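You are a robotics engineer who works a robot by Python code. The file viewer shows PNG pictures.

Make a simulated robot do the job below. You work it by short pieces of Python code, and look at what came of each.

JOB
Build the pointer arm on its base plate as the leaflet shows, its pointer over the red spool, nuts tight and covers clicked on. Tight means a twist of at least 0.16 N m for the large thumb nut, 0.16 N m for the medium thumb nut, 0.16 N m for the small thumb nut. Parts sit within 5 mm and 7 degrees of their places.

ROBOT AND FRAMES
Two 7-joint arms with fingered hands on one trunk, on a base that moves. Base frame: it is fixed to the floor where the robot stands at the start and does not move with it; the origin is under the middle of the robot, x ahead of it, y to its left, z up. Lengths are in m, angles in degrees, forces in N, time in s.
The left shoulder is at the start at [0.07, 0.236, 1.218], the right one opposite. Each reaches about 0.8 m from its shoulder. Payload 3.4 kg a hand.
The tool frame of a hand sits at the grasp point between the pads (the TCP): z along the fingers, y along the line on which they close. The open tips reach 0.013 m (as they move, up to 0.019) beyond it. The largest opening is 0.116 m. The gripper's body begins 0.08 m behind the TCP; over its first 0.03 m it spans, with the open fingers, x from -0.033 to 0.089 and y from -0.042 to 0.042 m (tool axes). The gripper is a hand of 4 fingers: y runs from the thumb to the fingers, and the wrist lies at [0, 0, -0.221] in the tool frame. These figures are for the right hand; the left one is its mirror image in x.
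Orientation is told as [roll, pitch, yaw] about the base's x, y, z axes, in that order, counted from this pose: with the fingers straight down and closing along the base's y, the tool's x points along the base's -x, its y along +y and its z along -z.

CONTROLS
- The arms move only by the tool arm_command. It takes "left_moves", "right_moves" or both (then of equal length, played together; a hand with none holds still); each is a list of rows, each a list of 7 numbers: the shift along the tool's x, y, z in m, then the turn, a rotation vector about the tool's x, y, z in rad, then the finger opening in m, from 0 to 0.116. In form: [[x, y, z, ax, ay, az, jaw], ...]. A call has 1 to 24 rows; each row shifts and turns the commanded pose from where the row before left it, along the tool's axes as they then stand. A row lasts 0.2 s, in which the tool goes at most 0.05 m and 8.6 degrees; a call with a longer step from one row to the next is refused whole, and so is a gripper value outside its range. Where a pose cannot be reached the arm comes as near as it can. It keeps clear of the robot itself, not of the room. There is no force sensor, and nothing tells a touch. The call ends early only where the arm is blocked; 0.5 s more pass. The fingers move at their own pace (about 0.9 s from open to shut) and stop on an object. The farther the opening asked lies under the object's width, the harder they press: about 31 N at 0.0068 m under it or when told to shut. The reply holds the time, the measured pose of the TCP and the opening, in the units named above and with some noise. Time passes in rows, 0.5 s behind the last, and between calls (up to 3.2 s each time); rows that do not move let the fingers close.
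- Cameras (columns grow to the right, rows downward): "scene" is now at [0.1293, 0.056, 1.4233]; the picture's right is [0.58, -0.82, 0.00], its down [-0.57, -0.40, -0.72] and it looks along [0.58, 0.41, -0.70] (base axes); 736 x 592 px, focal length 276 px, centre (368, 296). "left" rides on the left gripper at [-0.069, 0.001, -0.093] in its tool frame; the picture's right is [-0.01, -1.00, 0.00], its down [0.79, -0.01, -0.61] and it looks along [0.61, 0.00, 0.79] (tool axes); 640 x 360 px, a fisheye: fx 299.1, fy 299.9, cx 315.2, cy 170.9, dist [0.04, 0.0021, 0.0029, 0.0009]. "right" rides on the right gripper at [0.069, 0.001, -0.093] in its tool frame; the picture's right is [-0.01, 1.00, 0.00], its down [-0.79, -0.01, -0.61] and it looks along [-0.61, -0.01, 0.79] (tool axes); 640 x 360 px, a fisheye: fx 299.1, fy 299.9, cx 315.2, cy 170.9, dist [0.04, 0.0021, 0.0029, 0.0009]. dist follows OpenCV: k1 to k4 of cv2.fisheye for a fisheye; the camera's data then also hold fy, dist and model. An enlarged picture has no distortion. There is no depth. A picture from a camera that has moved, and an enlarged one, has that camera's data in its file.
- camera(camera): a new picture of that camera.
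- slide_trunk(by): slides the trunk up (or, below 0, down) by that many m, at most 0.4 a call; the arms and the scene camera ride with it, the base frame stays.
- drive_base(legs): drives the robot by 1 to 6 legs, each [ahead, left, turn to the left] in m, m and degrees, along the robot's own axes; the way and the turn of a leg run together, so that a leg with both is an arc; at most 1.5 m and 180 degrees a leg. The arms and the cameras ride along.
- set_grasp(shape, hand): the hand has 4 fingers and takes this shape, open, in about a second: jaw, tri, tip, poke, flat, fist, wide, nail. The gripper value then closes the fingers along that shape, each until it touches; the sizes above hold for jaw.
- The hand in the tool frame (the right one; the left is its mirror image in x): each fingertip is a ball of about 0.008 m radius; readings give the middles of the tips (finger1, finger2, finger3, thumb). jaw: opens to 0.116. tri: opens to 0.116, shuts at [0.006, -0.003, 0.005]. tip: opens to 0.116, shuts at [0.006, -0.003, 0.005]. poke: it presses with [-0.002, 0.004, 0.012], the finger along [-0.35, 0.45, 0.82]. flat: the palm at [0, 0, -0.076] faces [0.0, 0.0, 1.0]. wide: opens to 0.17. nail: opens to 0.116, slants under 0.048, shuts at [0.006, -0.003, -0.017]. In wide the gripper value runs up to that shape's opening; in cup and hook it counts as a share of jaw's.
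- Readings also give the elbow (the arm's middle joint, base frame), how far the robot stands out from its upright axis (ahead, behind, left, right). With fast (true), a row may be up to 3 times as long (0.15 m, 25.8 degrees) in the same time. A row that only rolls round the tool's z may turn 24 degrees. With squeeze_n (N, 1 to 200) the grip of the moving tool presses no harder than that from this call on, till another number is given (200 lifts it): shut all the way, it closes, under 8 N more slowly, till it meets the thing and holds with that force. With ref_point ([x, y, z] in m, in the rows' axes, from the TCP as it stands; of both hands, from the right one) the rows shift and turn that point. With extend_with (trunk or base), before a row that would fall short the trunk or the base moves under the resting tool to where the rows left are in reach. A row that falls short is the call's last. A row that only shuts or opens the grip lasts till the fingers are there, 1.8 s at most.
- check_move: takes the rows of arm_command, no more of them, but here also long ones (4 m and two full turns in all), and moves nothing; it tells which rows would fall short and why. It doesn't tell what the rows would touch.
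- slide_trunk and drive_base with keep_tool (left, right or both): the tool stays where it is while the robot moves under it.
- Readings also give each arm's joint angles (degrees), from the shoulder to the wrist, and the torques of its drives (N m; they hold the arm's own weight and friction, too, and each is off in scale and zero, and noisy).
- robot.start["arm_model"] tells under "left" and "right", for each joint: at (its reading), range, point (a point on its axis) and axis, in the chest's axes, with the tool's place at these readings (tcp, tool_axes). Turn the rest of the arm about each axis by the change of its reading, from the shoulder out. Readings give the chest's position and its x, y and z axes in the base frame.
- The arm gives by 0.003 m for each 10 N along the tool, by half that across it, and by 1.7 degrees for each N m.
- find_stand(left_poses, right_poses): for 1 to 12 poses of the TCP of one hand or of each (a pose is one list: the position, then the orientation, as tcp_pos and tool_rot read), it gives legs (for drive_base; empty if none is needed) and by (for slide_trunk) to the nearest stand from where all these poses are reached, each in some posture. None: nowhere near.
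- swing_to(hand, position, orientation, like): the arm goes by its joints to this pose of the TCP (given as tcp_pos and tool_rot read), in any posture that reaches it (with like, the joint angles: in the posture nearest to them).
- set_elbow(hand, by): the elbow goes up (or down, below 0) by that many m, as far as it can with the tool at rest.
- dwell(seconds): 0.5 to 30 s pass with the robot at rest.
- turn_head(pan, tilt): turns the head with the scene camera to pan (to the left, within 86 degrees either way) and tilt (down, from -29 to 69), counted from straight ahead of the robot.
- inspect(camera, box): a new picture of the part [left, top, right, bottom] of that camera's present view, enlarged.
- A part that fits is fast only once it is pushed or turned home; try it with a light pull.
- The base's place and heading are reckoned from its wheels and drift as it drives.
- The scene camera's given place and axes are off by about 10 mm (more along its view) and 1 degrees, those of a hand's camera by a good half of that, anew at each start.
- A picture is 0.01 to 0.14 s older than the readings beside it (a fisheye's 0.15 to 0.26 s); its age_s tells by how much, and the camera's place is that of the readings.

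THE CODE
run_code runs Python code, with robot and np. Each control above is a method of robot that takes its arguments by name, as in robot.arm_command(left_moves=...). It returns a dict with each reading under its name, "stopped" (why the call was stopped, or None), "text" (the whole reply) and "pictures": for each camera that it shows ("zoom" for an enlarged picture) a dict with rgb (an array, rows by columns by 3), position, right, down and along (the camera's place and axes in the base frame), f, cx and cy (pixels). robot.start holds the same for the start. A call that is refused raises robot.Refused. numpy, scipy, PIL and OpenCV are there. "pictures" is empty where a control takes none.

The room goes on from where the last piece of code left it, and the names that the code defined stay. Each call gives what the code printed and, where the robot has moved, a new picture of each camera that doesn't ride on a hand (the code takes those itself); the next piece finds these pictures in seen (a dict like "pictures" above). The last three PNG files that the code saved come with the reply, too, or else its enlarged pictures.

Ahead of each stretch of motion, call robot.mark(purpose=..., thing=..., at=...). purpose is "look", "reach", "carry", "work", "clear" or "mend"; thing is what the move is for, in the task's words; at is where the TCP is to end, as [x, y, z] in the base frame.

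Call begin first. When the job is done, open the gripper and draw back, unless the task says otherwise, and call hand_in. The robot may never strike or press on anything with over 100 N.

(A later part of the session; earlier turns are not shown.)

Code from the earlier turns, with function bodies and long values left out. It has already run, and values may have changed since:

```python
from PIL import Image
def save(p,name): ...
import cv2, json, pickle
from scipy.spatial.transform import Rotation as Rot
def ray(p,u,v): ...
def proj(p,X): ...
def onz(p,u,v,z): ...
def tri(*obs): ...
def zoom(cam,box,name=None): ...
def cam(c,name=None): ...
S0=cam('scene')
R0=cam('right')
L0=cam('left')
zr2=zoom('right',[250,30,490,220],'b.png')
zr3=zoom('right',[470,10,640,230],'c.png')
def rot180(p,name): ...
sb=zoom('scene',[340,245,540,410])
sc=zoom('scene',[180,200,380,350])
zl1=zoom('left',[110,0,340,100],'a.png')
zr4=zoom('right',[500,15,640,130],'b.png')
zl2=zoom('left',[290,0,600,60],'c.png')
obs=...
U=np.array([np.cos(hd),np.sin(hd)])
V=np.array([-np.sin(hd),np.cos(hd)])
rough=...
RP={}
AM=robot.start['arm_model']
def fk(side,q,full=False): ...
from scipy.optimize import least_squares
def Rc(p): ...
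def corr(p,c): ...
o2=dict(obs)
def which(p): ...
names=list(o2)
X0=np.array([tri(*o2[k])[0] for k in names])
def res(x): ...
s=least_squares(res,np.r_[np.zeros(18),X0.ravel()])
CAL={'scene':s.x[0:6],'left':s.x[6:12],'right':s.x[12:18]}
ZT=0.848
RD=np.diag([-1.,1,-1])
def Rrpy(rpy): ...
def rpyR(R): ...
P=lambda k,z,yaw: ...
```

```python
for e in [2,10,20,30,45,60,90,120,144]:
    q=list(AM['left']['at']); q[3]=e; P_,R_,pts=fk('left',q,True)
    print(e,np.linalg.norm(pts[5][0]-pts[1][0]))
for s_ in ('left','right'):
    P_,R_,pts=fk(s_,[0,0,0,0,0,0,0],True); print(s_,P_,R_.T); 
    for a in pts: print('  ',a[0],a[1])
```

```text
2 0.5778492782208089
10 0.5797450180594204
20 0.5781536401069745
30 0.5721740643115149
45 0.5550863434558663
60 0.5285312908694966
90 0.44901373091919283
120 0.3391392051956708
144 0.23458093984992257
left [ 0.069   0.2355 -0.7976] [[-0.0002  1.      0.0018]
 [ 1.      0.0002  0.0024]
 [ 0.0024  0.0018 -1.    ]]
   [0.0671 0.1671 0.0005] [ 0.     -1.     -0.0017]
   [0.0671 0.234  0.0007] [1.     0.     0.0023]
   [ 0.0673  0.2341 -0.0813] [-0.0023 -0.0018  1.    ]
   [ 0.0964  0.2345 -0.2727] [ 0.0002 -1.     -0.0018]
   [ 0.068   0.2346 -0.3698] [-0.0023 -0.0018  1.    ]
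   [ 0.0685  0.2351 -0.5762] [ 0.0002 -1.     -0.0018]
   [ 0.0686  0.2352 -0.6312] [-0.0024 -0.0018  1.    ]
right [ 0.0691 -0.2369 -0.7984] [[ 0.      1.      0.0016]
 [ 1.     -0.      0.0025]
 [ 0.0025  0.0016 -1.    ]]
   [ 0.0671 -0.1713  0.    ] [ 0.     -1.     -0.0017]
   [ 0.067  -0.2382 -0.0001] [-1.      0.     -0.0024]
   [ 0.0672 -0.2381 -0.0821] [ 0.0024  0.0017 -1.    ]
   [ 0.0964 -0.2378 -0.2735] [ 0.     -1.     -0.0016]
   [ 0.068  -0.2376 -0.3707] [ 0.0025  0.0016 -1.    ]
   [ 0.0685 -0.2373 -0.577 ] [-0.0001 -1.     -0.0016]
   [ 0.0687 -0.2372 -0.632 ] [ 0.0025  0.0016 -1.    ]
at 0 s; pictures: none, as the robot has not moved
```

```python
SH={'left':np.array([0.0671,0.234,0.0007]),'right':np.array([0.067,-0.2382,0])}
LIM=np.array(AM['left']['range'])
RT0=np.array([[0,1,0],[1,0,0],[0,0,-1.]]).T
def Ry(a): c,s=np.cos(a),np.sin(a); return np.array([[c,0,s],[0,1,0],[-s,0,c]])
def Rz(a): c,s=np.cos(a),np.sin(a); return np.array([[c,-s,0],[s,c,0],[0,0,1]])
EL=np.array([0.029,0,-0.2735]); FW=np.array([-0.028,0,-0.3035])
qq=np.radians(np.linspace(11,144,400)); dd=np.array([np.linalg.norm(EL+Ry(-a)@FW) for a in qq])
PSI=np.radians(np.arange(0,360,5))
def ik_all(side,Pc,Rt):
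    W=Pc-0.221*Rt[:,2]-SH[side]; d=np.linalg.norm(W)
    if d>dd[0] or d<dd[-1]: return d,None
    q4=np.interp(-d,-dd,qq); w0=EL+Ry(-q4)@FW; n=W/d; a=w0/np.linalg.norm(w0)
    ax=np.cross(a,n); R0_=Rot.from_rotvec(ax/np.linalg.norm(ax)*np.arccos(a@n))
    Rs=Rot.from_rotvec(PSI[:,None]*n)*R0_
    e=Rs.as_euler('YXZ',degrees=True); out=[]
    Rw=(Rs*Rot.from_matrix(Ry(-q4))).inv()*Rot.from_matrix(Rt@RT0.T)
    w=Rw.as_euler('ZYZ',degrees=True); wrap=lambda x:(x+180)%360-180
    E=Rs.apply(EL)+SH[side]
    for e_ in (e,np.c_[wrap(e[:,0]+180),wrap(180-e[:,1]),wrap(e[:,2]+180)]):
        for w_ in (w,np.c_[wrap(w[:,0]+180),-w[:,1],wrap(w[:,2]+180)]):
            out.append(np.c_[-e_[:,0],e_[:,1]*(1 if side=='left' else -1),e_[:,2],np.full(len(PSI),np.degrees(q4)),w_[:,0],-w_[:,1],w_[:,2],E])
    return d,np.vstack(out)
def margin(side,P,Rt,stand,zc,j7=False):
    Rb=Rz(np.radians(stand[2])); Pc=Rb.T@(np.array(P)-[stand[0],stand[1],zc]); 
    d,Q=ik_all(side,Pc,Rb.T@Rt)
    if Q is None: return -50,d,None
    m=np.minimum(Q[:,:7]-LIM[:,0],LIM[:,1]-Q[:,:7]); 
    m=m[:,[0,1,2,4,5]+([6] if j7 else [])].min(1)
    W=Pc-0.221*(Rb.T@Rt)[:,2]; cl=np.full(len(Q),1.)
    for t in (0,.33,.66,1):
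        X=Q[:,7:]*(1-t)+W*t
        dv=np.maximum(np.maximum([-0.15,-0.17,-0.3]-X,X-[0.14,0.17,0.3]),0); cl=np.minimum(cl,np.linalg.norm(dv,axis=1))
    m=np.minimum(m,(cl-0.06)*400); m=np.minimum(m,(Q[:,9]+zc-0.97)*400)
    i=np.argmax(m); return min(m[i],(0.579-d)*1000),d,Q[i]
st=robot.start
d,Q=ik_all('left',np.array(st['left_tcp_pos'])-st['chest position'],Rrpy(st['left_tool_rot']))
print(Q[np.argmin(np.abs(Q[:,:7]-st['left_joint angles']).sum(1))])
d,Q=ik_all('right',np.array(st['right_tcp_pos'])-st['chest position'],Rrpy(st['right_tool_rot']))
print(Q[np.argmin(np.abs(Q[:,:7]-st['right_joint angles']).sum(1))])
def uv(u,v,z): return np.r_[u*U+v*V,z]
TL={'spR':uv(.506,.595,.862),'spRh':uv(.506,.595,.96),'pegR':uv(.542,-.115,.87),'pegW':uv(.649,-.096,.87),'pegWh':uv(.649,-.096,.95),'motL':uv(.853,.602,.87),'green':uv(.945,.49,.858),'greenh':uv(.945,.49,1.0),'ptr':uv(.868,.454,.94),'posth':uv(.638,.149,1.05),'ptrpl':uv(.542,-.115,1.08),'btn':uv(.485,.32,.86)}
TR={'nutL':uv(.749,.098,.856),'cov2':uv(.791,-.148,.856),'post':uv(.638,.149,.97),'posth':uv(.638,.149,1.03),'nutS':uv(.55,-.05,1.0)}
leg=np.array([0.545,-0.03])
best=[]
for h in (-30,-20,-10,0,13):
  for x in np.arange(0.2,0.42,0.025):
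    for y in np.arange(0.05,0.36,0.025):
        Rb=Rz(np.radians(h))[:2,:2]; l=np.abs(Rb.T@(leg-[x,y])); 
        cl=np.linalg.norm(np.maximum(l-[0.16,0.15],0))-0.1-0.03
        if cl<0.025: continue
        if (np.array([x,y])@U)>0.36: continue
        for zc in (1.218,1.15):
            ms={k:margin('left',P,Rrpy([0,0,0]),(x,y,h),zc)[0] for k,P in TL.items()}
            best.append((min(ms.values()),h,round(x,3),round(y,3),zc,round(cl,3),min(ms,key=ms.get)))
best.sort(reverse=True)
for b in best[:25]:
    print(b,{k:round(margin('right',P,Rrpy([0,0,0]),(b[2],b[3],b[1]),b[4])[0]) for k,P in TR.items()})
```

```text
[ -4.3324 121.7724  17.1986  93.209  122.6784 -98.4607 101.7454   0.1062   0.462    0.1495]
[ 109.809   -70.6247  -67.5644   67.4818   79.0063 -130.4788   84.1984    0.1724    0.0109    0.0497]
(-50, 13, np.float64(0.3), np.float64(0.275), 1.218, np.float64(0.073), 'spR') {'nutL': 42, 'cov2': 44, 'post': 33, 'posth': 33, 'nutS': -50}
(-50, 13, np.float64(0.3), np.float64(0.275), 1.15, np.float64(0.073), 'spR') {'nutL': 38, 'cov2': 37, 'post': 33, 'posth': 32, 'nutS': -50}
(-50, 13, np.float64(0.3), np.float64(0.25), 1.218, np.float64(0.049), 'spRh') {'nutL': 40, 'cov2': 43, 'post': 35, 'posth': 35, 'nutS': -50}
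(-50, 13, np.float64(0.3), np.float64(0.25), 1.15, np.float64(0.049), 'spR') {'nutL': 40, 'cov2': 38, 'post': 35, 'posth': 35, 'nutS': -50}
(-50, 13, np.float64(0.3), np.float64(0.225), 1.218, np.float64(0.025), 'btn') {'nutL': 41, 'cov2': 44, 'post': 38, 'posth': 38, 'nutS': -50}
(-50, 13, np.float64(0.3), np.float64(0.225), 1.15, np.float64(0.025), 'spRh') {'nutL': 38, 'cov2': 38, 'post': 38, 'posth': 36, 'nutS': -50}
(-50, 13, np.float64(0.275), np.float64(0.35), 1.218, np.float64(0.152), 'spR') {'nutL': 43, 'cov2': 44, 'post': 36, 'posth': 35, 'nutS': -50}
(-50, 13, np.float64(0.275), np.float64(0.35), 1.15, np.float64(0.152), 'spR') {'nutL': 37, 'cov2': 36, 'post': 35, 'posth': 32, 'nutS': -50}
(-50, 13, np.float64(0.275), np.float64(0.325), 1.218, np.float64(0.128), 'spR') {'nutL': 41, 'cov2': 46, 'post': 37, 'posth': 36, 'nutS': -50}
(-50, 13, np.float64(0.275), np.float64(0.325), 1.15, np.float64(0.128), 'spR') {'nutL': 39, 'cov2': 39, 'post': 36, 'posth': 32, 'nutS': -50}
(-50, 13, np.float64(0.275), np.float64(0.3), 1.218, np.float64(0.104), 'spR') {'nutL': 40, 'cov2': 45, 'post': 39, 'posth': 38, 'nutS': -50}
(-50, 13, np.float64(0.275), np.float64(0.3), 1.15, np.float64(0.104), 'spR') {'nutL': 39, 'cov2': 38, 'post': 38, 'posth': 35, 'nutS': -50}
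(-50, 13, np.float64(0.275), np.float64(0.275), 1.218, np.float64(0.081), 'spR') {'nutL': 42, 'cov2': 44, 'post': 39, 'posth': 39, 'nutS': -50}
(-50, 13, np.float64(0.275), np.float64(0.275), 1.15, np.float64(0.081), 'spR') {'nutL': 38, 'cov2': 37, 'post': 39, 'posth': 37, 'nutS': -50}
(-50, 13, np.float64(0.275), np.float64(0.25), 1.218, np.float64(0.058), 'spRh') {'nutL': 41, 'cov2': 43, 'post': 40, 'posth': 41, 'nutS': -50}
(-50, 13, np.float64(0.275), np.float64(0.25), 1.15, np.float64(0.058), 'spR') {'nutL': 40, 'cov2': 39, 'post': 40, 'posth': 39, 'nutS': -50}
(-50, 13, np.float64(0.275), np.float64(0.225), 1.218, np.float64(0.036), 'green') {'nutL': 41, 'cov2': 45, 'post': 40, 'posth': 40, 'nutS': -50}
(-50, 13, np.float64(0.275), np.float64(0.225), 1.15, np.float64(0.036), 'btn') {'nutL': 38, 'cov2': 38, 'post': 41, 'posth': 38, 'nutS': -50}
(-50, 13, np.float64(0.25), np.float64(0.35), 1.218, np.float64(0.16), 'spR') {'nutL': 43, 'cov2': 44, 'post': 37, 'posth': 36, 'nutS': -50}
(-50, 13, np.float64(0.25), np.float64(0.35), 1.15, np.float64(0.16), 'spR') {'nutL': 37, 'cov2': 36, 'post': 36, 'posth': 34, 'nutS': -50}
(-50, 13, np.float64(0.25), np.float64(0.325), 1.218, np.float64(0.137), 'spR') {'nutL': 42, 'cov2': 46, 'post': 36, 'posth': 36, 'nutS': -50}
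(-50, 13, np.float64(0.25), np.float64(0.325), 1.15, np.float64(0.137), 'spR') {'nutL': 39, 'cov2': 39, 'post': 36, 'posth': 35, 'nutS': -50}
(-50, 13, np.float64(0.25), np.float64(0.3), 1.218, np.float64(0.114), 'spR') {'nutL': 41, 'cov2': 45, 'post': 39, 'posth': 39, 'nutS': -50}
(-50, 13, np.float64(0.25), np.float64(0.3), 1.15, np.float64(0.114), 'spR') {'nutL': 39, 'cov2': 38, 'post': 39, 'posth': 37, 'nutS': -50}
(-50, 13, np.float64(0.25), np.float64(0.275), 1.218, np.float64(0.091), 'spRh') {'nutL': 43, 'cov2': 44, 'post': 38, 'posth': 38, 'nutS': -50}
at 0 s; pictures: none, as the robot has not moved
```

```python
_ik=ik_all
def ik_all(side,Pc,Rt):
    d,Q=_ik(side,Pc,Rt)
    if Q is not None and side=='right': Q[:,[2,4,6]]*=-1
    return d,Q
def mg(side,P,stand,zcs=(1.13,1.22,1.3)):
    o=[]
    for zc in zcs:
        m,d,q=margin(side,P,Rrpy([0,0,0]),stand,zc)
        if q is None: m=(0.579-d)*1000 if d>0.4 else -30
        o.append((m,zc))
    return max(o)
best=[]
for h in (-40,-30,-20,-10,0,13):
  for x in np.arange(0.2,0.42,0.025):
    for y in np.arange(0.05,0.36,0.025):
        Rb=Rz(np.radians(h))[:2,:2]; l=np.abs(Rb.T@(leg-[x,y])); 
        cl=np.linalg.norm(np.maximum(l-[0.16,0.15],0))-0.1-0.03
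        if cl<0.02: continue
        if (np.array([x,y])@U)>0.38: continue
        if mg('left',TL['green'],(x,y,h),(1.13,))[0]<-15: continue
        ms={k:mg('left',P,(x,y,h))[0] for k,P in TL.items()}
        best.append((round(min(ms.values()),1),h,round(float(x),3),round(float(y),3),round(float(cl),3),min(ms,key=ms.get)))
best.sort(reverse=True)
for b in best[:15]:
    print(b)
for b in best[:3]:
    s_=(b[2],b[3],b[1])
    print(s_,{k:(round(mg('left',P,s_)[0]),mg('left',P,s_)[1]) for k,P in TL.items()},{k:(round(mg('right',P,s_)[0]),mg('right',P,s_)[1]) for k,P in TR.items()})
```

```text
(np.float64(23.2), -30, 0.225, 0.15, 0.077, 'green')
(np.float64(22.0), -40, 0.2, 0.2, 0.122, 'posth')
(np.float64(20.7), -30, 0.2, 0.175, 0.111, 'green')
(np.float64(19.9), -20, 0.25, 0.125, 0.04, 'green')
(np.float64(17.0), -20, 0.225, 0.15, 0.072, 'green')
(np.float64(6.1), -10, 0.25, 0.125, 0.027, 'green')
(np.float64(5.6), -10, 0.2, 0.2, 0.09, 'green')
(np.float64(4.6), -30, 0.2, 0.15, 0.099, 'green')
(np.float64(3.0), -20, 0.25, 0.1, 0.032, 'green')
(np.float64(1.2), -10, 0.2, 0.225, 0.098, 'btn')
(np.float64(1.2), -20, 0.225, 0.125, 0.064, 'green')
(np.float64(0.7), -10, 0.225, 0.15, 0.056, 'green')
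(np.float64(-0.2), 0, 0.225, 0.2, 0.049, 'green')
(np.float64(-2.5), 0, 0.25, 0.2, 0.027, 'btn')
(np.float64(-2.8), -20, 0.2, 0.15, 0.096, 'green')
(0.225, 0.15, -30) {'spR': (49, 1.22), 'spRh': (50, 1.3), 'pegR': (42, 1.3), 'pegW': (46, 1.3), 'pegWh': (40, 1.3), 'motL': (30, 1.13), 'green': (23, 1.13), 'greenh': (26, 1.22), 'ptr': (44, 1.13), 'posth': (24, 1.13), 'ptrpl': (39, 1.3), 'btn': (37, 1.3)} {'nutL': (-73, 1.13), 'cov2': (-76, 1.13), 'post': (-32, 1.22), 'posth': (-3, 1.13), 'nutS': (22, 1.13)}
(0.2, 0.2, -40) {'spR': (48, 1.22), 'spRh': (48, 1.3), 'pegR': (43, 1.3), 'pegW': (46, 1.3), 'pegWh': (42, 1.3), 'motL': (43, 1.13), 'green': (36, 1.13), 'greenh': (38, 1.22), 'ptr': (44, 1.22), 'posth': (22, 1.13), 'ptrpl': (36, 1.3), 'btn': (27, 1.3)} {'nutL': (-98, 1.13), 'cov2': (-131, 1.13), 'post': (-4, 1.22), 'posth': (-4, 1.22), 'nutS': (16, 1.22)}
(0.2, 0.175, -30) {'spR': (52, 1.22), 'spRh': (51, 1.3), 'pegR': (43, 1.3), 'pegW': (46, 1.3), 'pegWh': (42, 1.3), 'motL': (37, 1.13), 'green': (21, 1.13), 'greenh': (23, 1.22), 'ptr': (45, 1.13), 'posth': (27, 1.13), 'ptrpl': (37, 1.3), 'btn': (34, 1.3)} {'nutL': (-81, 1.13), 'cov2': (-96, 1.13), 'post': (-4, 1.3), 'posth': (-6, 1.13), 'nutS': (24, 1.22)}
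at 0 s; pictures: none, as the robot has not moved
```

```python
Sc=corr(S0,CAL['scene'])
o,d=ray(Sc,394,163); t=(0.292-o[:2]@V)/(d[:2]@V); X=o+t*d; print('leaflet top',X,X[:2]@U)
for px in [(600,440),(605,552),(438,488)]: print(px,onz(Sc,*px,0))
for px in [(330,200),(375,215)]: X=onz(Sc,*px,ZT); print('back edge',X,X[:2]@U)
PH1={'spR':uv(.506,.595,.862),'spB':uv(.516,.424,.862),'spBh':uv(.516,.424,.94),'btn':uv(.485,.32,.86),'btnh':uv(.485,.32,.92),'pcb':uv(.555,.285,.855),'pcbh':uv(.555,.285,.92),'pegR':uv(.542,-.115,.87),'pegW':uv(.649,-.096,.87),'posth':uv(.638,.149,1.03),'gearL':uv(.675,.368,.852)}
PH2={'motL':uv(.853,.602,.87),'green':uv(.95,.49,.858),'greenh':uv(.95,.49,1.0),'ptr':uv(.868,.454,.94),'posth':uv(.638,.149,1.03),'pocket':uv(.638,.195,1.01),'ptrpl':uv(.542,-.115,1.08),'cov2':uv(.791,-.148,.856),'gearM':uv(.609,.455,.852),'gearMh':uv(.609,.455,.95),'motS':uv(.651,.295,.86),'motSh':uv(.651,.295,1.0)}
best=[]
for h in (-35,-30,-25,-20,-15):
  for x in np.arange(0.18,0.28,0.02):
    for y in np.arange(0.11,0.22,0.02):
        Rb=Rz(np.radians(h))[:2,:2]; l=np.abs(Rb.T@(leg-[x,y])); 
        cl=np.linalg.norm(np.maximum(l-[0.16,0.15],0))-0.1-0.03
        if cl<0.04: continue
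        if mg('left',PH2['green'],(x,y,h),(1.2,))[0]<8: continue
        ms={k:mg('left',P,(x,y,h),(1.37,))[0] for k,P in PH1.items()}
        ms.update({k+'2':mg('left',P,(x,y,h),(1.2,))[0] for k,P in PH2.items()})
        best.append((round(min(ms.values()),1),h,round(float(x),3),round(float(y),3),round(float(cl),3),{k:round(v) for k,v in ms.items() if v<25}))
best.sort(key=lambda b:-b[0])
for b in best[:12]: print(b)
```

```text
leaflet top [0.8878 0.5099 1.1112] 0.9813156654636704
(600, 440) [ 1.1391 -0.5612  0.    ]
(605, 552) [ 0.6991 -0.6206  0.    ]
(438, 488) [ 0.5129 -0.0273  0.    ]
back edge [0.9864 0.8951 0.848 ] 1.1658920898214353
back edge [0.9928 0.6516 0.848 ] 1.1160705216592148
(-30, -35, 0.18, 0.21, 0.147, {'green2': 12, 'pocket2': -30, 'cov22': 22, 'motS2': 23, 'motSh2': -30})
(-30, -35, 0.2, 0.19, 0.119, {'green2': 16, 'posth2': -30, 'pocket2': -30, 'motS2': -30, 'motSh2': -30})
(-30, -35, 0.2, 0.21, 0.13, {'spB': 3, 'btn': 23, 'btnh': 8, 'posth2': -30, 'pocket2': -30, 'motS2': -30, 'motSh2': -30})
(-30, -35, 0.22, 0.17, 0.091, {'spB': 3, 'pcb': 18, 'posth': -30, 'green2': 17, 'posth2': -30, 'pocket2': -30, 'motS2': -30, 'motSh2': -30})
(-30, -35, 0.22, 0.19, 0.102, {'spB': 2, 'posth': -30, 'posth2': -30, 'pocket2': -30, 'motS2': -30, 'motSh2': -30})
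(-30, -35, 0.22, 0.21, 0.114, {'spB': 1, 'btn': 19, 'btnh': 19, 'posth': -30, 'posth2': -30, 'pocket2': -30, 'motS2': -30, 'motSh2': -30})
(-30, -35, 0.24, 0.15, 0.063, {'spB': 9, 'posth': -30, 'motL2': 22, 'green2': 18, 'posth2': -30, 'pocket2': -30, 'motS2': -30, 'motSh2': -30})
(-30, -35, 0.24, 0.17, 0.075, {'btnh': 9, 'posth': -30, 'posth2': -30, 'pocket2': -30, 'motS2': -30, 'motSh2': -30})
(-30, -35, 0.24, 0.19, 0.086, {'spB': 20, 'btn': 21, 'btnh': -3, 'posth': -30, 'posth2': -30, 'pocket2': -30, 'motS2': -30, 'motSh2': -30})
(-30, -35, 0.24, 0.21, 0.097, {'btn': 14, 'btnh': 14, 'posth': -30, 'posth2': -30, 'pocket2': -30, 'gearMh2': -30, 'motS2': -30, 'motSh2': -30})
(-30, -35, 0.26, 0.15, 0.047, {'btnh': -12, 'posth': -30, 'posth2': -30, 'pocket2': -30, 'motS2': -30, 'motSh2': -30})
(-30, -35, 0.26, 0.17, 0.058, {'btn': 23, 'btnh': 23, 'posth': -30, 'posth2': -30, 'pocket2': -30, 'motS2': -30, 'motSh2': -30})
at 0 s; pictures: none, as the robot has not moved
```

```python
def show(stand,T,zc,side='left'):
    for k,(P,yaw) in T.items():
        m,d,q=margin(side,P,Rrpy([0,0,yaw]),stand,zc,True)
        print('  ',k,round(m),round(d,3),None if q is None else np.round(q[:7]).astype(int), None if q is None else np.round(q[7:],2))
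T1={'spR':(uv(.506,.595,.862),-77),'spB':(uv(.516,.424,.862),-77),'spBh':(uv(.516,.424,.96),-77),'btn':(uv(.485,.32,.86),-77),'btnh':(uv(.485,.32,.94),-77),'pcb':(uv(.555,.285,.855),-77),'pcbh':(uv(.555,.285,.94),-77),'pegR':(uv(.542,-.115,.87),-77),'pegW':(uv(.649,-.096,.87),-77),'posth':(uv(.638,.149,1.03),-77),'gearL':(uv(.675,.368,.852),-77)}
T2={'motL':(uv(.853,.602,.87),-77),'green':(uv(.95,.49,.858),-95),'cov2':(uv(.791,-.148,.856),-167)}
for stand,zc in (((0.194,0.186,-25),1.37),((0.17,0.08,-10),1.3)):
    print(stand); show(stand,T1,zc); show(stand,T2,1.17)
```

```text
(0.194, 0.186, -25)
   spR 31 0.435 [139  87 105  94  93  26  35] [ 0.06  0.51 -0.01]
   spB 37 0.334 [   7   96 -101  121   -9  -26  135] [ 0.06  0.51 -0.  ]
   spBh 29 0.254 [ -3 118 -93 140 -14 -23 140] [0.07 0.49 0.1 ]
   btn 28 0.298 [-23  82 -63 130   6 -47 120] [ 0.06  0.5  -0.06]
   btnh -50 0.221 None None
   pcb 35 0.32 [-21  80 -49 124  27 -48 102] [ 0.06  0.5  -0.07]
   pcbh 35 0.245 [ 25  97 -90 142  33 -49 105] [0.06 0.51 0.01]
   pegR 33 0.496 [ 51  10 -92  74  55 -72 108] [ 0.28  0.25 -0.17]
   pegW 40 0.516 [ 56  17 -92  65  64 -67  93] [ 0.29  0.29 -0.15]
   posth 39 0.273 [ 61  79 -87 135  68 -76  97] [ 0.14  0.5  -0.04]
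   gearL 57 0.396 [  8  90 -73 105  61 -29  71] [ 0.08  0.51 -0.02]
   motL 40 0.539 [ 53 102 -87  55 117 -69 -15] [0.04 0.51 0.02]
   green 10 0.569 [  81   76 -106   33  110  -75  -26] [ 0.16  0.49 -0.02]
   cov2 12 0.567 [ 80   8 -88  36  84 -82 -24] [ 0.34  0.24 -0.05]
(0.17, 0.08, -10)
   spR 39 0.459 [  7 108 -93  87 -11  21 122] [0.06 0.5  0.06]
   spB 36 0.343 [ 19 111 -88 119  70 -22  45] [0.04 0.5  0.07]
   spBh 28 0.291 [ 100    7  119  131  -77  -61 -116] [0.33 0.29 0.03]
   btn 44 0.28 [ 21 103 -87 134  41 -38  79] [0.06 0.51 0.03]
   btnh -50 0.223 None None
   pcb 53 0.318 [ -2  94 -51 125  56 -46  70] [ 0.09  0.51 -0.  ]
   pcbh 40 0.264 [ 57 107 -95 137  67 -59  60] [0.02 0.5  0.03]
   pegR 38 0.45 [  66   15 -101   90   66  -74  103] [ 0.31  0.28 -0.11]
   pegW 42 0.495 [ 67  19 -96  74  72 -72  83] [ 0.31  0.29 -0.11]
   posth 33 0.314 [ 103   75 -114  126   86  -79   73] [0.16 0.49 0.01]
   gearL 59 0.43 [ 23  88 -64  96  83 -49  32] [ 0.09  0.51 -0.03]
   motL -50 0.642 None None
   green -50 0.672 None None
   cov2 -50 0.596 None None
at 0 s; pictures: none, as the robot has not moved
```

```python
ref_left=zoom('scene',[60,170,280,330])
robot.mark(purpose='reach',thing='blue spool',at=[0.527,0.466,1.207])
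r=robot.drive_base(legs=[[0.12,0.04,0]]); print(r['text'])
ST=r
```

```text
time: 1.8
left_tcp_pos: [0.5285, 0.4667, 1.2051]
left_tool_rot: [-0.2, 0.2, 0.1]
left_opening: 0.1161
left_shape: jaw
left_fingertips: [[-0.0195, 0.0661, 0.0043], [0.0188, 0.066, 0.0051], [0.0194, -0.0657, 0.0056], [-0.0187, -0.0661, 0.0054]]
left_joint angles: [-5.4, 120.4, 20.0, 93.5, 121.6, -100.1, 103.2]
left_joint torques: [7.25, 8.8, 4.72, -2.54, -0.08, -0.08, -0.09]
left_elbow: [0.2294, 0.508, 1.3614]
right_tcp_pos: [0.5293, 0.106, 1.2374]
right_tool_rot: [-0.2, 0.2, 0.1]
right_opening: 0.1161
right_shape: jaw
right_fingertips: [[0.0186, 0.0656, 0.0045], [-0.0192, 0.0658, 0.0049], [-0.0192, -0.066, 0.0047], [0.0194, -0.0661, 0.0047]]
right_joint angles: [111.1, -2.2, -69.3, 68.7, 104.1, -115.3, -12.0]
right_joint torques: [11.82, 1.72, 5.73, -0.99, 0.24, -0.04, -0.01]
right_elbow: [0.4419, -0.1589, 1.3281]
trunk travel left (down, up): [-0.725, 0.215]
robot x, y, heading: [0.118, 0.0436, 0.2]
stands out: [0.505, 0.263, 0.54, 0.292]
chest position: [0.1252, 0.043, 1.2174]
chest axes: [[1.0, 0.0023, -0.0038], [-0.0023, 1.0, -0.0025], [0.0037, 0.0025, 1.0]]
head pan, tilt: [35.2, 44.1]
at 2 s; pictures: scene, 032_zoom.png
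```

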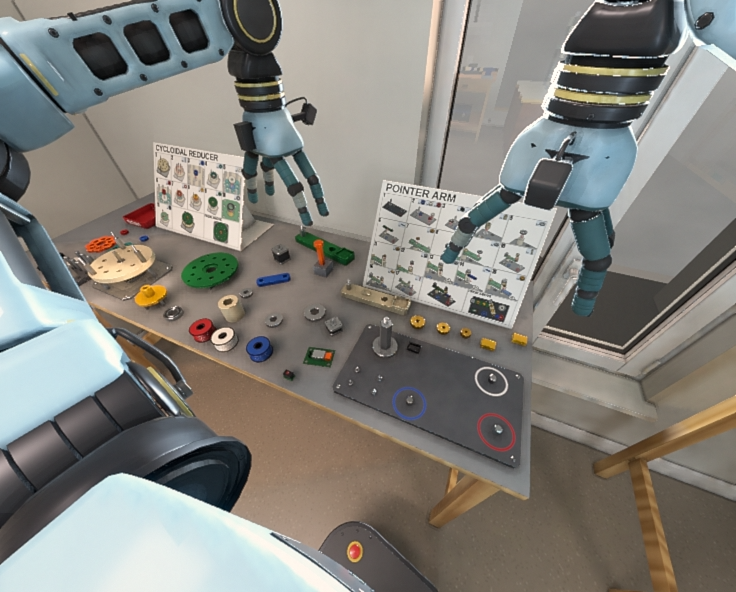

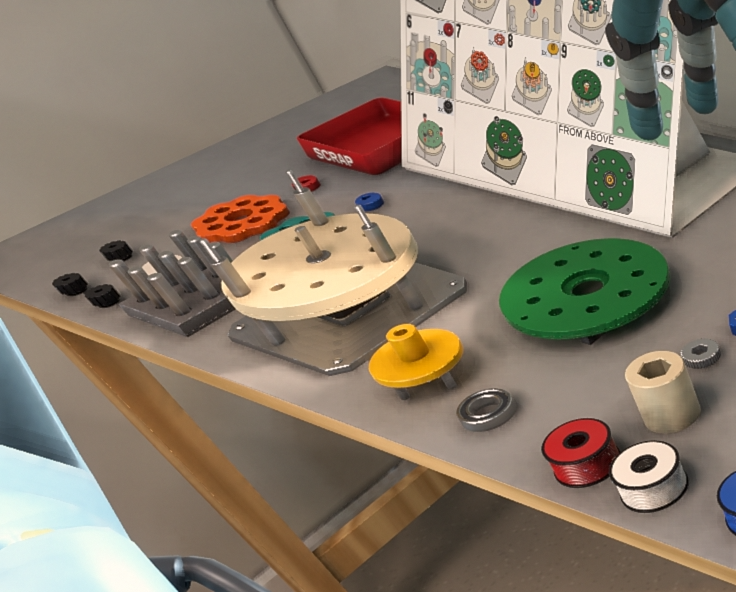

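```python
from scipy.ndimage import map_coordinates, gaussian_filter, gaussian_filter1d
EPOCH=[1]
def tag(p,c):
    p['cam']=c; p['ep']=EPOCH[0]; p['pid']=(c,EPOCH[0])+tuple(np.round(np.r_[p['position'],p['along'],p['right']],4)); return p
def cam(c,name=None):
    p=tag(robot.camera(camera=c)['pictures'][c],c)
    if name: save(p,name)
    return p
def zoom(c,box,name=None):
    p=tag(robot.inspect(camera=c,box=[int(round(b)) for b in box])['pictures']['zoom'],c)
    if name: save(p,name)
    return p
DP={}   # per-pose corrections
def C(p):
    q=corr(p,CAL[p['cam']])
    if p['pid'] in DP: q=corr(q,DP[p['pid']])
    return q
def projN(p,X):
    d=(np.atleast_2d(X)-p['position'])@np.array([p['right'],p['down'],p['along']]).T
    x,y,z=d.T
    if p.get('model')=='fisheye':
        r=np.maximum(np.hypot(x,y),1e-9); th=np.arctan2(r,z); k=p['dist']
        rd=th*(1+k[0]*th**2+k[1]*th**4+k[2]*th**6+k[3]*th**8)
        return np.c_[p['cx']+p['f']*rd*x/r, p['cy']+p['fy']*rd*y/r]
    return np.c_[p['cx']+p['f']*x/z, p['cy']+p.get('fy',p['f'])*y/z]
def look(c,X,rad,name=None,base=None):
    b=base if base is not None else cam(c); q=C(b); X=np.array(X,float)
    px=projN(q,X)[0]; h=max(rad/np.linalg.norm(X-q['position'])*b['f'],20)
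    if b.get('model')!='fisheye':
        pp=projN(q,X+rad*np.vstack([np.eye(3),-np.eye(3)])); h=max(np.abs(pp-px).max(),20)
    H,W=b['rgb'].shape[:2]
    box=[max(0,px[0]-h),max(0,px[1]-h),min(W,px[0]+h),min(H,px[1]+h)]
    if box[2]-box[0]<8 or box[3]-box[1]<8: print('out of view',c,px); return None
    return zoom(c,box,name)
def rect(p,X,half,n=600):
    # top-down view on plane z=X[2]; up = +U, right = -V
    g=(np.arange(n)-(n-1)/2)*2*half/n; a,b=np.meshgrid(g,g)
    XY=np.array(X[:2])-a[...,None]*V-b[...,None]*U
    px=projN(C(p),np.c_[XY.reshape(-1,2),np.full(n*n,X[2])]).astype(np.float32)
    return cv2.remap(p['rgb'],px[:,0].reshape(n,n),px[:,1].reshape(n,n),cv2.INTER_CUBIC)
def unrect(X,half,c,r,n=600):
    s=2*half/n; return np.r_[np.array(X[:2])-(c-(n-1)/2)*s*V-(r-(n-1)/2)*s*U,X[2]]
def shape(kind,prm,N=96):
    # returns points and outward normals (2D) about origin
    if kind=='circle':
        t=np.arange(N)*2*np.pi/N; n=np.c_[np.cos(t),np.sin(t)]; return n*prm[0],n
    if kind=='hex':   # prm: half across flats ; flats' normals at 0,60..
        P=[];Nn=[]
        for k in range(6):
            n=np.array([np.cos(k*np.pi/3),np.sin(k*np.pi/3)]); t=np.array([-n[1],n[0]])
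            for s in np.linspace(-.42,.42,N//6): P.append(prm[0]*(n+s*t)); Nn.append(n)
        return np.array(P),np.array(Nn)
    if kind=='rect':  # prm: half x, half y
        P=[];Nn=[]
        for k in range(4):
            n=np.array([np.cos(k*np.pi/2),np.sin(k*np.pi/2)]); t=np.array([-n[1],n[0]])
            for s in np.linspace(-.7,.7,N//4): P.append(prm[k%2]*n+s*prm[1-k%2]*t); Nn.append(n)
        return np.array(P),np.array(Nn)
def fit(p,kind,X,prm,th=0,srch=0.003,pol=0,fixsize=False,sel=None,it=4,wt=None,sig=1.0):
    q=C(p); img=gaussian_filter(p['rgb'].astype(np.float32),(sig,sig,0)); H,W=img.shape[:2]
    x=np.r_[X[0],X[1],np.radians(th),prm].astype(float); z=X[2]
    def pts(x):
        P,N=shape(kind,x[3:]); R=Rz(x[2])[:2,:2]; return P@R.T+x[:2],N@R.T
    for k in range(it):
        P,N=pts(x); s=np.linspace(-srch,srch,61)
        S=P[:,None]+N[:,None]*s[None,:,None]
        px=projN(q,np.c_[S.reshape(-1,2),np.full(S.size//2,z)])
        val=np.stack([map_coordinates(img[...,c],[px[:,1],px[:,0]],order=1,mode='nearest') for c in range(3)],-1).reshape(len(P),61,3)
        g=np.gradient(val,axis=1)
        if wt is not None: m=g@np.array(wt,float)
        elif pol: m=pol*g.sum(-1)
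        else: m=np.linalg.norm(g,axis=-1)
        i=np.clip(m.argmax(1),1,59); ar=np.arange(len(P)); a,b,c=m[ar,i-1],m[ar,i],m[ar,i+1]
        off=s[i]+(s[1]-s[0])*np.clip(0.5*(a-c)/np.minimum(a-2*b+c,-1e-9),-1,1)
        pc=px.reshape(len(P),61,2)[:,30]
        ok=(b>0.3*np.median(b))&(i>1)&(i<59)&(pc[:,0]>2)&(pc[:,0]<W-3)&(pc[:,1]>2)&(pc[:,1]<H-3)
        if sel is not None: ok&=sel(P,N)
        E=P+N*off[:,None]; x0=x.copy()
        def rs(y):
            P,N=pts(y); r=((E-P)*N).sum(1)[ok]
            return np.r_[r,(y[3:]-x0[3:])*(100 if fixsize else 0.01),(y[2]-x0[2])*(1 if kind=='circle' else 1e-5)]*1000
        x=least_squares(rs,x,loss='cauchy',f_scale=max(srch*1000/8,0.08),x_scale=[1,1,50]+[1]*len(prm)).x
        srch=max(srch*0.55,0.0006)
    r=rs(x)[:ok.sum()]; P,N=pts(x); Xc=np.r_[x[:2],z]
    return dict(p=p,X=Xc,th=np.degrees(x[2]),prm=x[3:],px=projN(q,Xc)[0],mad=float(np.median(np.abs(r))),inl=float((np.abs(r)<0.25).sum()/len(P)),cont=projN(q,np.c_[P,np.full(len(P),z)]),edge=projN(q,np.c_[E[ok],np.full(ok.sum(),z)]))
def tile(f,n=300,m=1.6):
    c=f['cont']; ctr=f['px']; h=np.abs(c-ctr).max()*m; s=n/(2*h)
    M=np.array([[s,0,n/2-s*ctr[0]],[0,s,n/2-s*ctr[1]]]); im=cv2.warpAffine(f['p']['rgb'],M,(n,n),flags=cv2.INTER_CUBIC)
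    for e in c[::2]: cv2.circle(im,tuple(np.round((e-ctr)*s+n/2).astype(int)),1,(255,0,255),-1)
    cv2.drawMarker(im,(n//2,n//2),(0,255,0),cv2.MARKER_CROSS,8,1)
    return im
def sheet(ims,name,cols=4,labels=None):
    h=max(i.shape[0] for i in ims); w=max(i.shape[1] for i in ims); cols=min(cols,len(ims)); rows=-(-len(ims)//cols)
    out=np.zeros((rows*h,cols*w,3),np.uint8)
    for k,i in enumerate(ims):
        i=np.ascontiguousarray(i).copy()
        if labels: cv2.putText(i,str(labels[k]),(3,14),0,0.5,(255,255,0),1)
        out[k//cols*h:k//cols*h+i.shape[0],k%cols*w:k%cols*w+i.shape[1]]=i
    Image.fromarray(out).save(name)
def pf(k,f): print(k,f['X']*1000,'th %.2f'%f['th'],f['prm']*1000,'mad %.3f inl %.2f'%(f['mad'],f['inl']))
S1=cam('scene'); L1=cam('left','a.png'); R1=cam('right','b.png')
W={'spB':[.404,.5307,.8766],'spW':[.3716,.6243,.8766],'spR':[.355,.6942,.8766],'pegB':[.5044,.1756,.868],'pegR':[.5541,.0125,.868],'pegW':[.6519,.056,.868],'sleeve':[.4377,.6852,.9023],'btn':[.3995,.426,.8669]}
W={k:np.array(v) for k,v in W.items()}
Z1={}; ims=[]; lab=[]
for k in ['spB','spW','spR','pegB','pegR','pegW']:
    for c,b in (('scene',S1),('left',L1),('right',R1)):
        z=look(c,W[k],0.05,base=b)
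        if z is not None: Z1[k,c]=z; ims.append(rect(z,W[k],0.04,240)); lab.append(k+' '+c)
sheet(ims,'c.png',6,lab)
```

```text
out of view right [574.4411 -21.6911]
out of view right [612.8137 -25.5644]
out of view right [636.762  -23.6359]
out of view left [573.4523 -20.8929]
at 2 s; pictures: a.png, b.png, c.png
```

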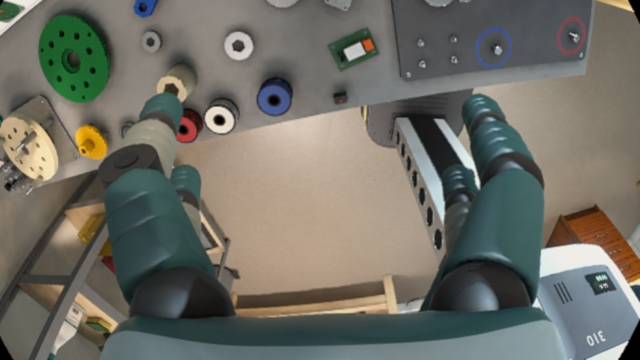

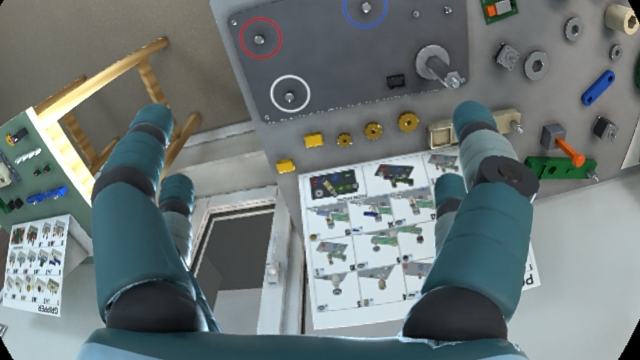

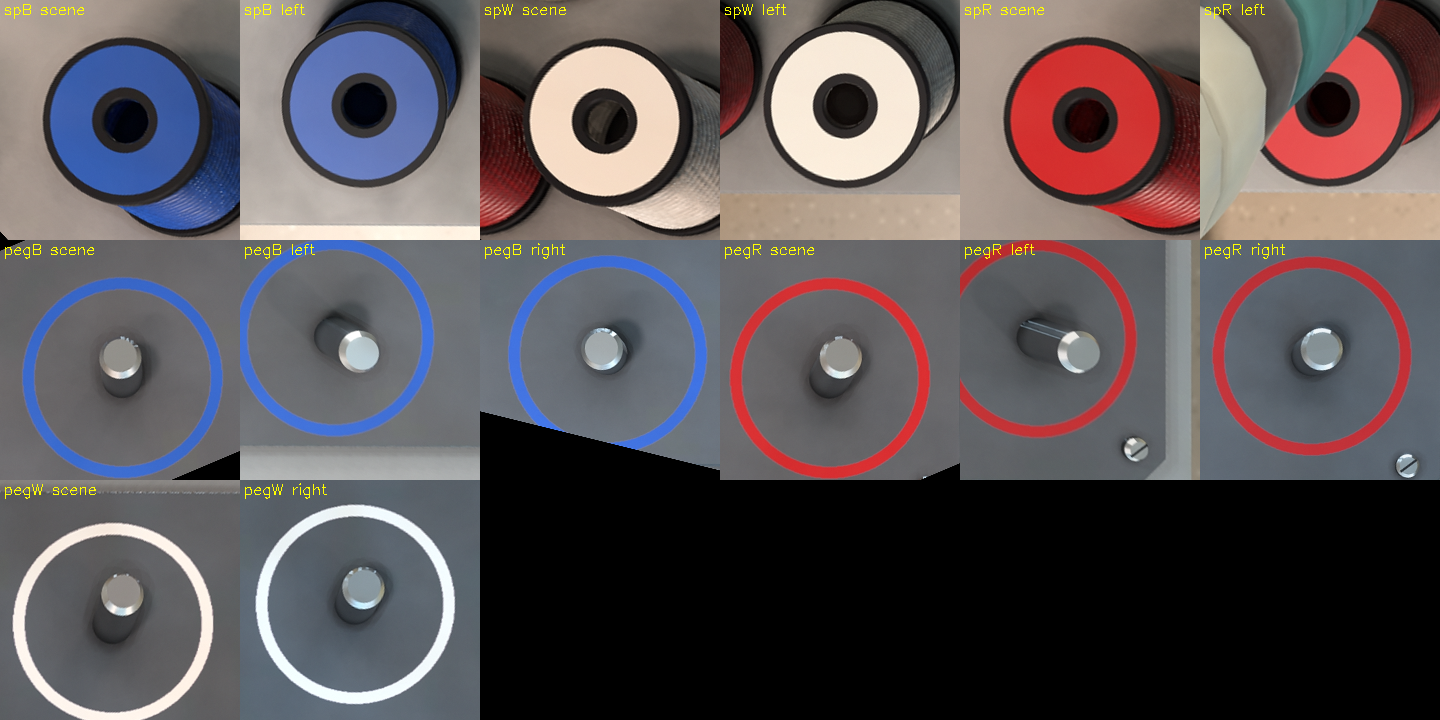

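```python
OBS=[]
def addobs(name,f,size=None,sig=0.15):
    # sig in raw px (f=300)
    p=f['p']; q=C(p); depth=abs(q['position'][2]-f['X'][2])
    OBS[:]=[o for o in OBS if not (o['n']==name and o['p']['pid']==p['pid'])]
    OBS.append(dict(n=name,p={k:v for k,v in p.items() if k!='rgb'},px=np.array(f['px']),sig=sig,size=size,ratio=f['prm'][0]/depth))
def addpx(name,p,u,v,sig=0.4):
    OBS[:]=[o for o in OBS if not (o['n']==name and o['p']['pid']==p['pid'])]
    OBS.append(dict(n=name,p={k:v for k,v in p.items() if k!='rgb'},px=np.array([u,v],float),sig=sig,size=None,ratio=None))
WT={'B':[-1,-0.3,1.3],'R':[1.3,-.65,-.65],'W':[.33,.33,.33]}
def coarse(p,kind,X,prm,wt,rng=0.012,th=0,step=0.0007):
    # grid search of the centre by signed normal gradient
    q=C(p); img=gaussian_filter(p['rgb'].astype(np.float32)@np.array(wt,np.float32),1.5)
    P,N=shape(kind,prm,48); R=Rz(np.radians(th))[:2,:2]; P=P@R.T; N=N@R.T
    g=np.arange(-rng,rng+1e-9,step); G=np.stack(np.meshgrid(g,g),-1).reshape(-1,2)+X[:2]
    def sm(o):
        S=(G[:,None]+(P+o*N)[None]).reshape(-1,2); px=projN(q,np.c_[S,np.full(len(S),X[2])])
        return map_coordinates(img,[px[:,1],px[:,0]],order=1,mode='nearest').reshape(len(G),-1)
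    sc_=np.clip(sm(0.0008)-sm(-0.0008),-25,25).mean(1)
    return np.r_[G[sc_.argmax()],X[2]]
def fitring(p,c,X):
    w=-np.array(WT[c]); X=coarse(p,'circle',X,[SZ['ring']],w); return fit(p,'circle',X,[SZ['ring']],srch=0.002,wt=w)
def fitspool(p,c,X):
    w=-np.array(WT[c]); X=coarse(p,'circle',X,[SZ['disc']],w); return fit(p,'circle',X,[SZ['disc']],srch=0.0018,wt=w)
SZ={'ring':0.0332,'disc':0.025}
for k in 'BRW': W['ring'+k]=np.r_[W['peg'+k][:2],0.856]
for p,c in ((sb,'scene'),(sc,'scene'),(zr2,'right'),(zr4,'right'),(zl1,'left'),(zl2,'left')): EPOCH[0]=0; tag(p,c)
EPOCH[0]=1
ims=[];lab=[]
for k in 'BRW':
    for p in [Z1.get(('peg'+k,c)) for c in ('scene','left','right')]+[sb,zr2]+([zl2] if k!='W' else []):
        if p is None: continue
        f=fitring(p,k,W['ring'+k]); pf('ring'+k+p['cam']+str(p['ep']),f); ims.append(tile(f,200)); lab.append(k+p['cam']+str(p['ep'])); addobs('ring'+k,f,'ring')
    for p in [Z1.get(('sp'+k,c)) for c in ('scene','left')]+[sc,zl1,zr4]:
        if p is None: continue
        f=fitspool(p,k,W['sp'+k]); pf('sp'+k+p['cam']+str(p['ep']),f); ims.append(tile(f,200)); lab.append(k+p['cam']+str(p['ep'])); addobs('sp'+k,f,'disc')
sheet(ims,'a.png',7,lab)
```

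```text
ringBscene1 [504.1265 175.1802 856.    ] th -0.00 [34.0311] mad 0.039 inl 1.00
ringBleft1 [507.4054 177.6495 856.    ] th 0.00 [33.8203] mad 0.058 inl 0.99
ringBright1 [507.8633 175.2881 856.    ] th 0.00 [33.8555] mad 0.048 inl 0.82
ringBscene0 [503.5745 175.5441 856.    ] th -0.00 [34.133] mad 0.131 inl 0.71
ringBright0 [503.9514 175.5179 856.    ] th -0.00 [34.0496] mad 0.194 inl 0.64
ringBleft0 [504.059  176.6169 856.    ] th -0.00 [33.9596] mad 0.161 inl 0.62
spBscene1 [404.2883 529.0984 876.6   ] th 0.00 [24.9387] mad 0.047 inl 1.00
spBleft1 [409.0206 530.4732 876.6   ] th -0.00 [24.773] mad 0.031 inl 1.00
spBscene0 [403.4765 530.6141 876.6   ] th 0.00 [25.3169] mad 0.170 inl 0.58
spBleft0 [403.828  530.7654 876.6   ] th 0.00 [25.0833] mad 0.106 inl 0.79
spBright0 [404.2679 530.2334 876.6   ] th -0.00 [24.9862] mad 0.206 inl 0.42
ringRscene1 [553.8083  12.6265 856.    ] th 0.00 [34.0327] mad 0.066 inl 0.99
ringRleft1 [556.7086  15.6602 856.    ] th 0.00 [33.8893] mad 0.087 inl 0.96
ringRright1 [557.2387  13.0605 856.    ] th -0.00 [33.9274] mad 0.034 inl 1.00
ringRscene0 [553.3027  12.4768 856.    ] th -0.00 [34.1322] mad 0.164 inl 0.68
ringRright0 [553.6816  12.5596 856.    ] th -0.00 [34.1256] mad 0.145 inl 0.71
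ringRleft0 [553.9647  14.5048 856.    ] th -0.00 [33.8807] mad 0.177 inl 0.57
spRscene1 [355.4357 692.5107 876.6   ] th 0.00 [24.9272] mad 0.055 inl 0.98
spRleft1 [360.5773 693.036  876.6   ] th -0.00 [24.7945] mad 0.031 inl 0.59
spRscene0 [354.4145 694.3295 876.6   ] th -0.00 [25.2868] mad 0.153 inl 0.58
spRleft0 [354.7095 694.3155 876.6   ] th -0.00 [25.0862] mad 0.161 inl 0.70
spRright0 [355.0201 692.6212 876.6   ] th 0.00 [24.7777] mad 0.211 inl 0.41
ringWscene1 [652.1595  55.6167 856.    ] th -0.00 [34.1564] mad 0.067 inl 0.99
ringWright1 [655.0616  55.8782 856.    ] th -0.00 [34.0049] mad 0.045 inl 1.00
ringWscene0 [652.0257  55.5696 856.    ] th -0.00 [34.3735] mad 0.210 inl 0.59
ringWright0 [652.0609  55.6269 856.    ] th -0.00 [34.2249] mad 0.137 inl 0.71
spWscene1 [371.5814 622.731  876.6   ] th 0.00 [24.9275] mad 0.051 inl 1.00
spWleft1 [376.5284 623.6387 876.6   ] th 0.00 [24.7642] mad 0.049 inl 0.99
spWscene0 [370.5493 624.2828 876.6   ] th -0.00 [25.3049] mad 0.208 inl 0.52
spWleft0 [370.9104 624.4513 876.6   ] th 0.00 [25.0377] mad 0.114 inl 0.71
spWright0 [371.3717 623.3513 876.6   ] th -0.00 [24.9045] mad 0.150 inl 0.38
at 2 s; pictures: a.png
```

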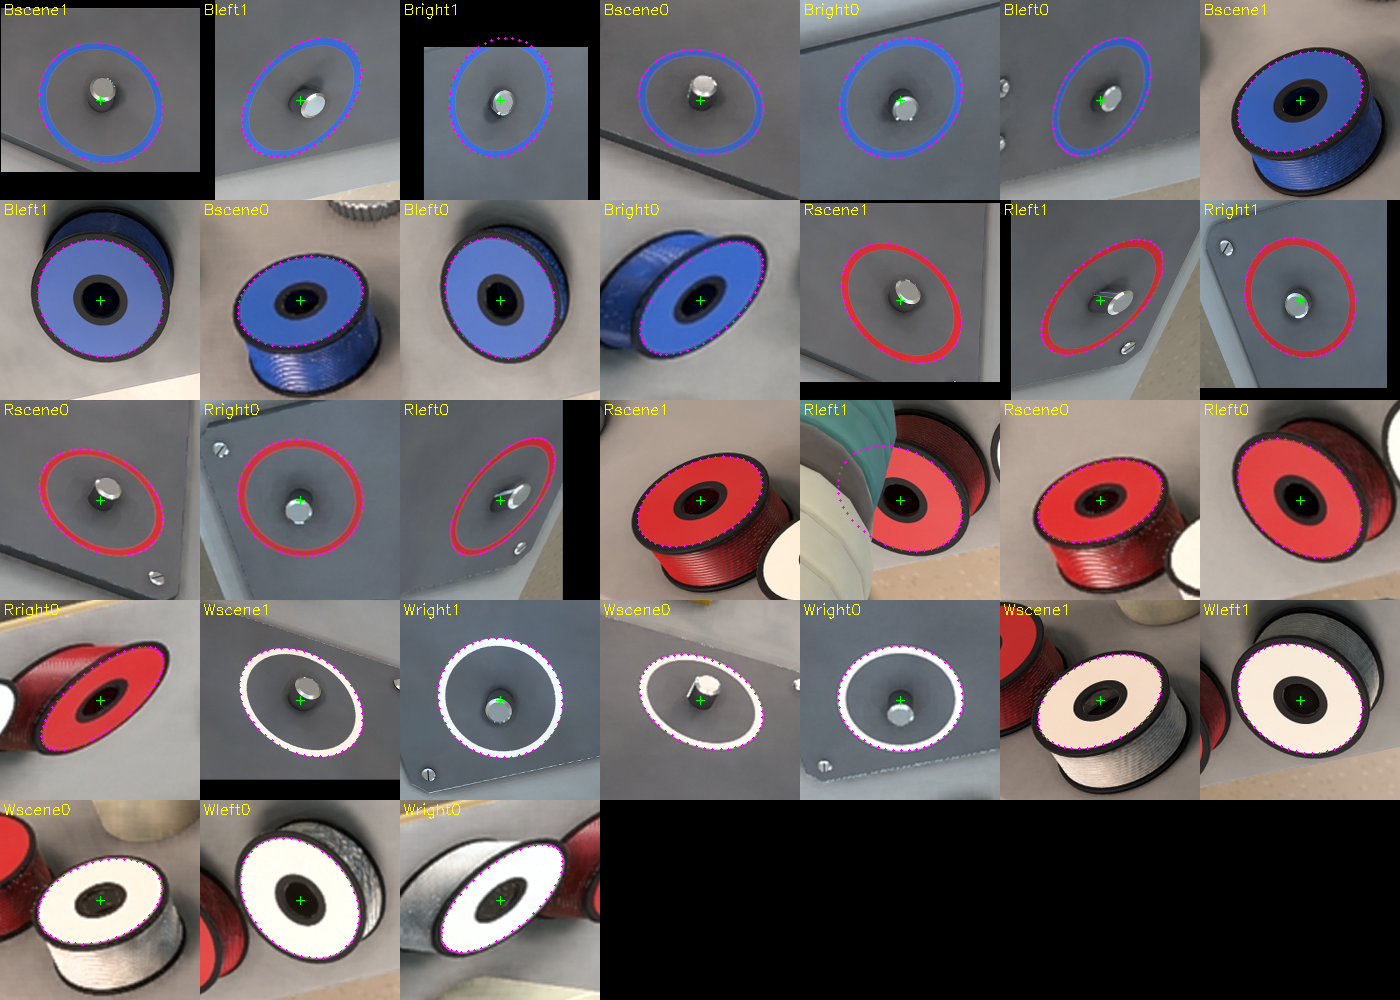

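```python
from scipy.sparse import lil_matrix
EP={0:np.zeros(3),1:np.zeros(3)}   # epoch -> world (x,y,theta about the table centre)
PIV=np.array([0.55,0.3,0])
def e2w(e):
    R=Rz(e[2]); return R, PIV+np.r_[e[:2],0]-R@PIV
def C(p):
    q=corr(p,CAL[p['cam']]+DP.get(p['pid'],0))
    R,t=e2w(EP[p['ep']]); q['position']=R@q['position']+t
    for k in ('right','down','along'): q[k]=R@q[k]
    return q
LEVEL=[['ringB','ringR','ringW'],['spB','spW','spR'],['pegB','pegR','pegW']]
VERT=[['ringB','pegB'],['ringR','pegR'],['ringW','pegW']]
PS={'left':(0.0004,0.1),'right':(0.0004,0.1),'scene':(0.001,0.12)}
def camdir(p,px):
    q=dict(p); q['right'],q['down'],q['along']=np.eye(3); return ray(q,*px)[1]
def BA(verbose=True,extra=None):
    cnt={}
    for o in OBS: cnt[o['n']]=cnt.get(o['n'],0)+1
    names=[n for n in cnt]; pids=list(dict.fromkeys(o['p']['pid'] for o in OBS)); eps=[e for e in EP if e!=1]; szs=list(dict.fromkeys(o['size'] for o in OBS if o['size']))
    cams=['scene','left','right']; i0=18; i1=i0+6*len(pids); i2=i1+3*len(eps); i3=i2+3*len(names)
    x0=np.r_[np.concatenate([CAL[c] for c in cams]),np.concatenate([DP.get(k,np.zeros(6)) for k in pids]),np.concatenate([EP[e] for e in eps]),np.concatenate([W[n] for n in names]),[SZ[s] for s in szs]]
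    ci=np.array([cams.index(o['p']['cam']) for o in OBS]); pi=np.array([pids.index(o['p']['pid']) for o in OBS]); ni=np.array([names.index(o['n']) for o in OBS])
    ei=np.array([eps.index(o['p']['ep']) if o['p']['ep']!=1 else len(eps) for o in OBS]); si=np.array([szs.index(o['size']) if o['size'] else -1 for o in OBS])
    RN=np.array([Rc(o['p']) for o in OBS]); PN=np.array([o['p']['position'] for o in OBS]); D=np.array([camdir(o['p'],o['px']) for o in OBS]); sg=np.array([o['sig'] for o in OBS])/300
    E1=np.cross(D,[0,1,0.]); E1/=np.linalg.norm(E1,axis=1)[:,None]; E2=np.cross(D,E1); ra=np.array([o['ratio'] or 0 for o in OBS]); ms=si>=0
    psg=np.array([[PS[k[0]][0]]*3+[np.radians(PS[k[0]][1])]*3 for k in pids]); csg=np.array([[0.007*s]*3+[np.radians(0.7)*s]*3 for s in (1,.55,.55)])
    W0=x0[i2:i3].copy()
    def rs(x,parts=False):
        c=x[:18].reshape(3,6); dp=x[i0:i1].reshape(-1,6); ep=np.vstack([x[i1:i2].reshape(-1,3),np.zeros(3)]); X=x[i2:i3].reshape(-1,3); s=x[i3:]
        cc=c[ci]+dp[pi]; P=PN+np.einsum('nij,nj->ni',RN,cc[:,:3]); R=RN@Rot.from_rotvec(cc[:,3:]).as_matrix()
        e=ep[ei]; Re=Rot.from_rotvec(np.c_[np.zeros((len(e),2)),e[:,2]]).as_matrix()
        P=np.einsum('nij,nj->ni',Re,P-PIV)+PIV+np.c_[e[:,:2],np.zeros(len(e))]; R=Re@R
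        d=np.einsum('nji,nj->ni',R,X[ni]-P); L=np.linalg.norm(d,axis=1); d/=L[:,None]
        r1=np.c_[(d*E1).sum(1)/sg,(d*E2).sum(1)/sg]
        r2=(ra[ms]*np.abs(P[ms,2]-X[ni[ms],2])-s[si[ms]])/(L[ms]*sg[ms]*1.2+0.00003)
        if parts: return r1,r2
        Xd=dict(zip(names,X)); r3=[]
        for g in LEVEL:
            g=[n for n in g if n in Xd]; r3+=[(Xd[n][2]-Xd[g[0]][2])/0.0001 for n in g[1:]]
        for g in VERT:
            g=[n for n in g if n in Xd]
            for n in g[1:]: r3+=list((Xd[n][:2]-Xd[g[0]][:2])/0.00005)
        if extra: r3+=list(extra(Xd,dict(zip(szs,s)),c))
        return np.r_[r1.ravel(),r2,r3,(c/csg).ravel(),(dp/psg).ravel(),(ep[:-1]/[.01,.01,.015]).ravel(),(x[i2:i3]-W0)/0.03]
    x=x0.copy()
    for it in range(6):
        r=rs(x); J=np.empty((len(r),len(x)))
        for j in range(len(x)):
            y=x.copy(); y[j]+=1e-6; J[:,j]=(rs(y)-r)/1e-6
        w=np.ones(len(r)); n1=2*len(OBS)+ms.sum()
        if it>1: w[:n1]=1/np.sqrt(1+(r[:n1]/2.5)**2)
        H=(J*w[:,None]).T@(J*w[:,None]); x=x-np.linalg.solve(H,(J*w[:,None]).T@(r*w))
    sd=np.sqrt(np.diag(np.linalg.inv(H)))
    for k,c in enumerate(cams): CAL[c]=x[6*k:6*k+6].copy()
    for k,p in enumerate(pids): DP[p]=x[i0+6*k:i0+6*k+6].copy()
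    for k,e in enumerate(eps): EP[e]=x[i1+3*k:i1+3*k+3].copy()
    for k,n in enumerate(names): W[n]=x[i2+3*k:i2+3*k+3].copy()
    for k,n in enumerate(szs): SZ[n]=x[i3+k]
    r1,r2=rs(x,True); print('BA chi2 %.1f n %d'%((rs(x)**2).sum(),len(r)-len(x)))
    for o,a in zip(OBS,r1):
        if np.abs(a).max()>3: print('  outlier',o['n'],o['p']['cam'],pids.index(o['p']['pid']),a)
    if verbose:
        for k,c in enumerate(cams): print(c,np.round(CAL[c][:3]*1000,2),np.round(np.degrees(CAL[c][3:]),3),'sd',np.round(sd[6*k:6*k+3]*1000,2),np.round(np.degrees(sd[6*k+3:6*k+6]),2))
        for e in eps: print('epoch',e,EP[e][:2]*1000,np.degrees(EP[e][2]))
        for k,n in enumerate(names):
            if verbose is True or n in verbose: print(n,np.round(W[n]*1000,2),'sd',np.round(sd[i2+3*k:i2+3*k+3]*1000,2),cnt[n])
        print({n:round(SZ[n]*1000,2) for n in szs})
        for c in cams:
            a=np.array([DP[p] for p in pids if p[0]==c]); print(c,'pose rms',np.round(np.sqrt((a**2).mean(0))*[1e3,1e3,1e3,57.3,57.3,57.3],2),len(a))
for o in OBS:
    if o['p']['ep']==0: o['sig']=0.25
BA()
```

```text
BA chi2 20.3 n 95
scene [6.8  4.57 5.57] [-0.604 -1.103 -0.365] sd [3.29 3.85 3.94] [0.29 0.28 0.22]
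left [-1.3   0.77 -2.05] [-0.418 -0.126  0.275] sd [3.3  2.94 2.84] [0.25 0.23 0.21]
right [ 0.13 -1.76 -1.49] [ 0.225 -0.417 -0.242] sd [3.05 2.86 2.71] [0.29 0.23 0.22]
epoch 0 [ 3.5636 -0.2447] -0.09007871816154278
ringB [504.72 175.02 855.6 ] sd [3.05 3.01 5.66] 6
spB [405.27 529.51 876.13] sd [3.33 4.09 5.52] 5
ringR [554.34  12.44 855.6 ] sd [3.32 4.1  5.66] 6
spR [356.36 692.97 876.13] sd [3.86 5.73 5.52] 5
ringW [652.33  55.4  855.61] sd [3.81 3.85 5.66] 4
spW [372.49 623.18 876.13] sd [3.63 4.99 5.52] 5
{'ring': np.float64(34.02), 'disc': np.float64(24.93)}
scene pose rms [0.26 0.38 0.07 0.06 0.04 0.02] 2
left pose rms [0.05 0.16 0.26 0.02 0.01 0.04] 2
right pose rms [0.04 0.03 0.19 0.02 0.02 0.01] 2
at 2 s; pictures: none, as the robot has not moved
```

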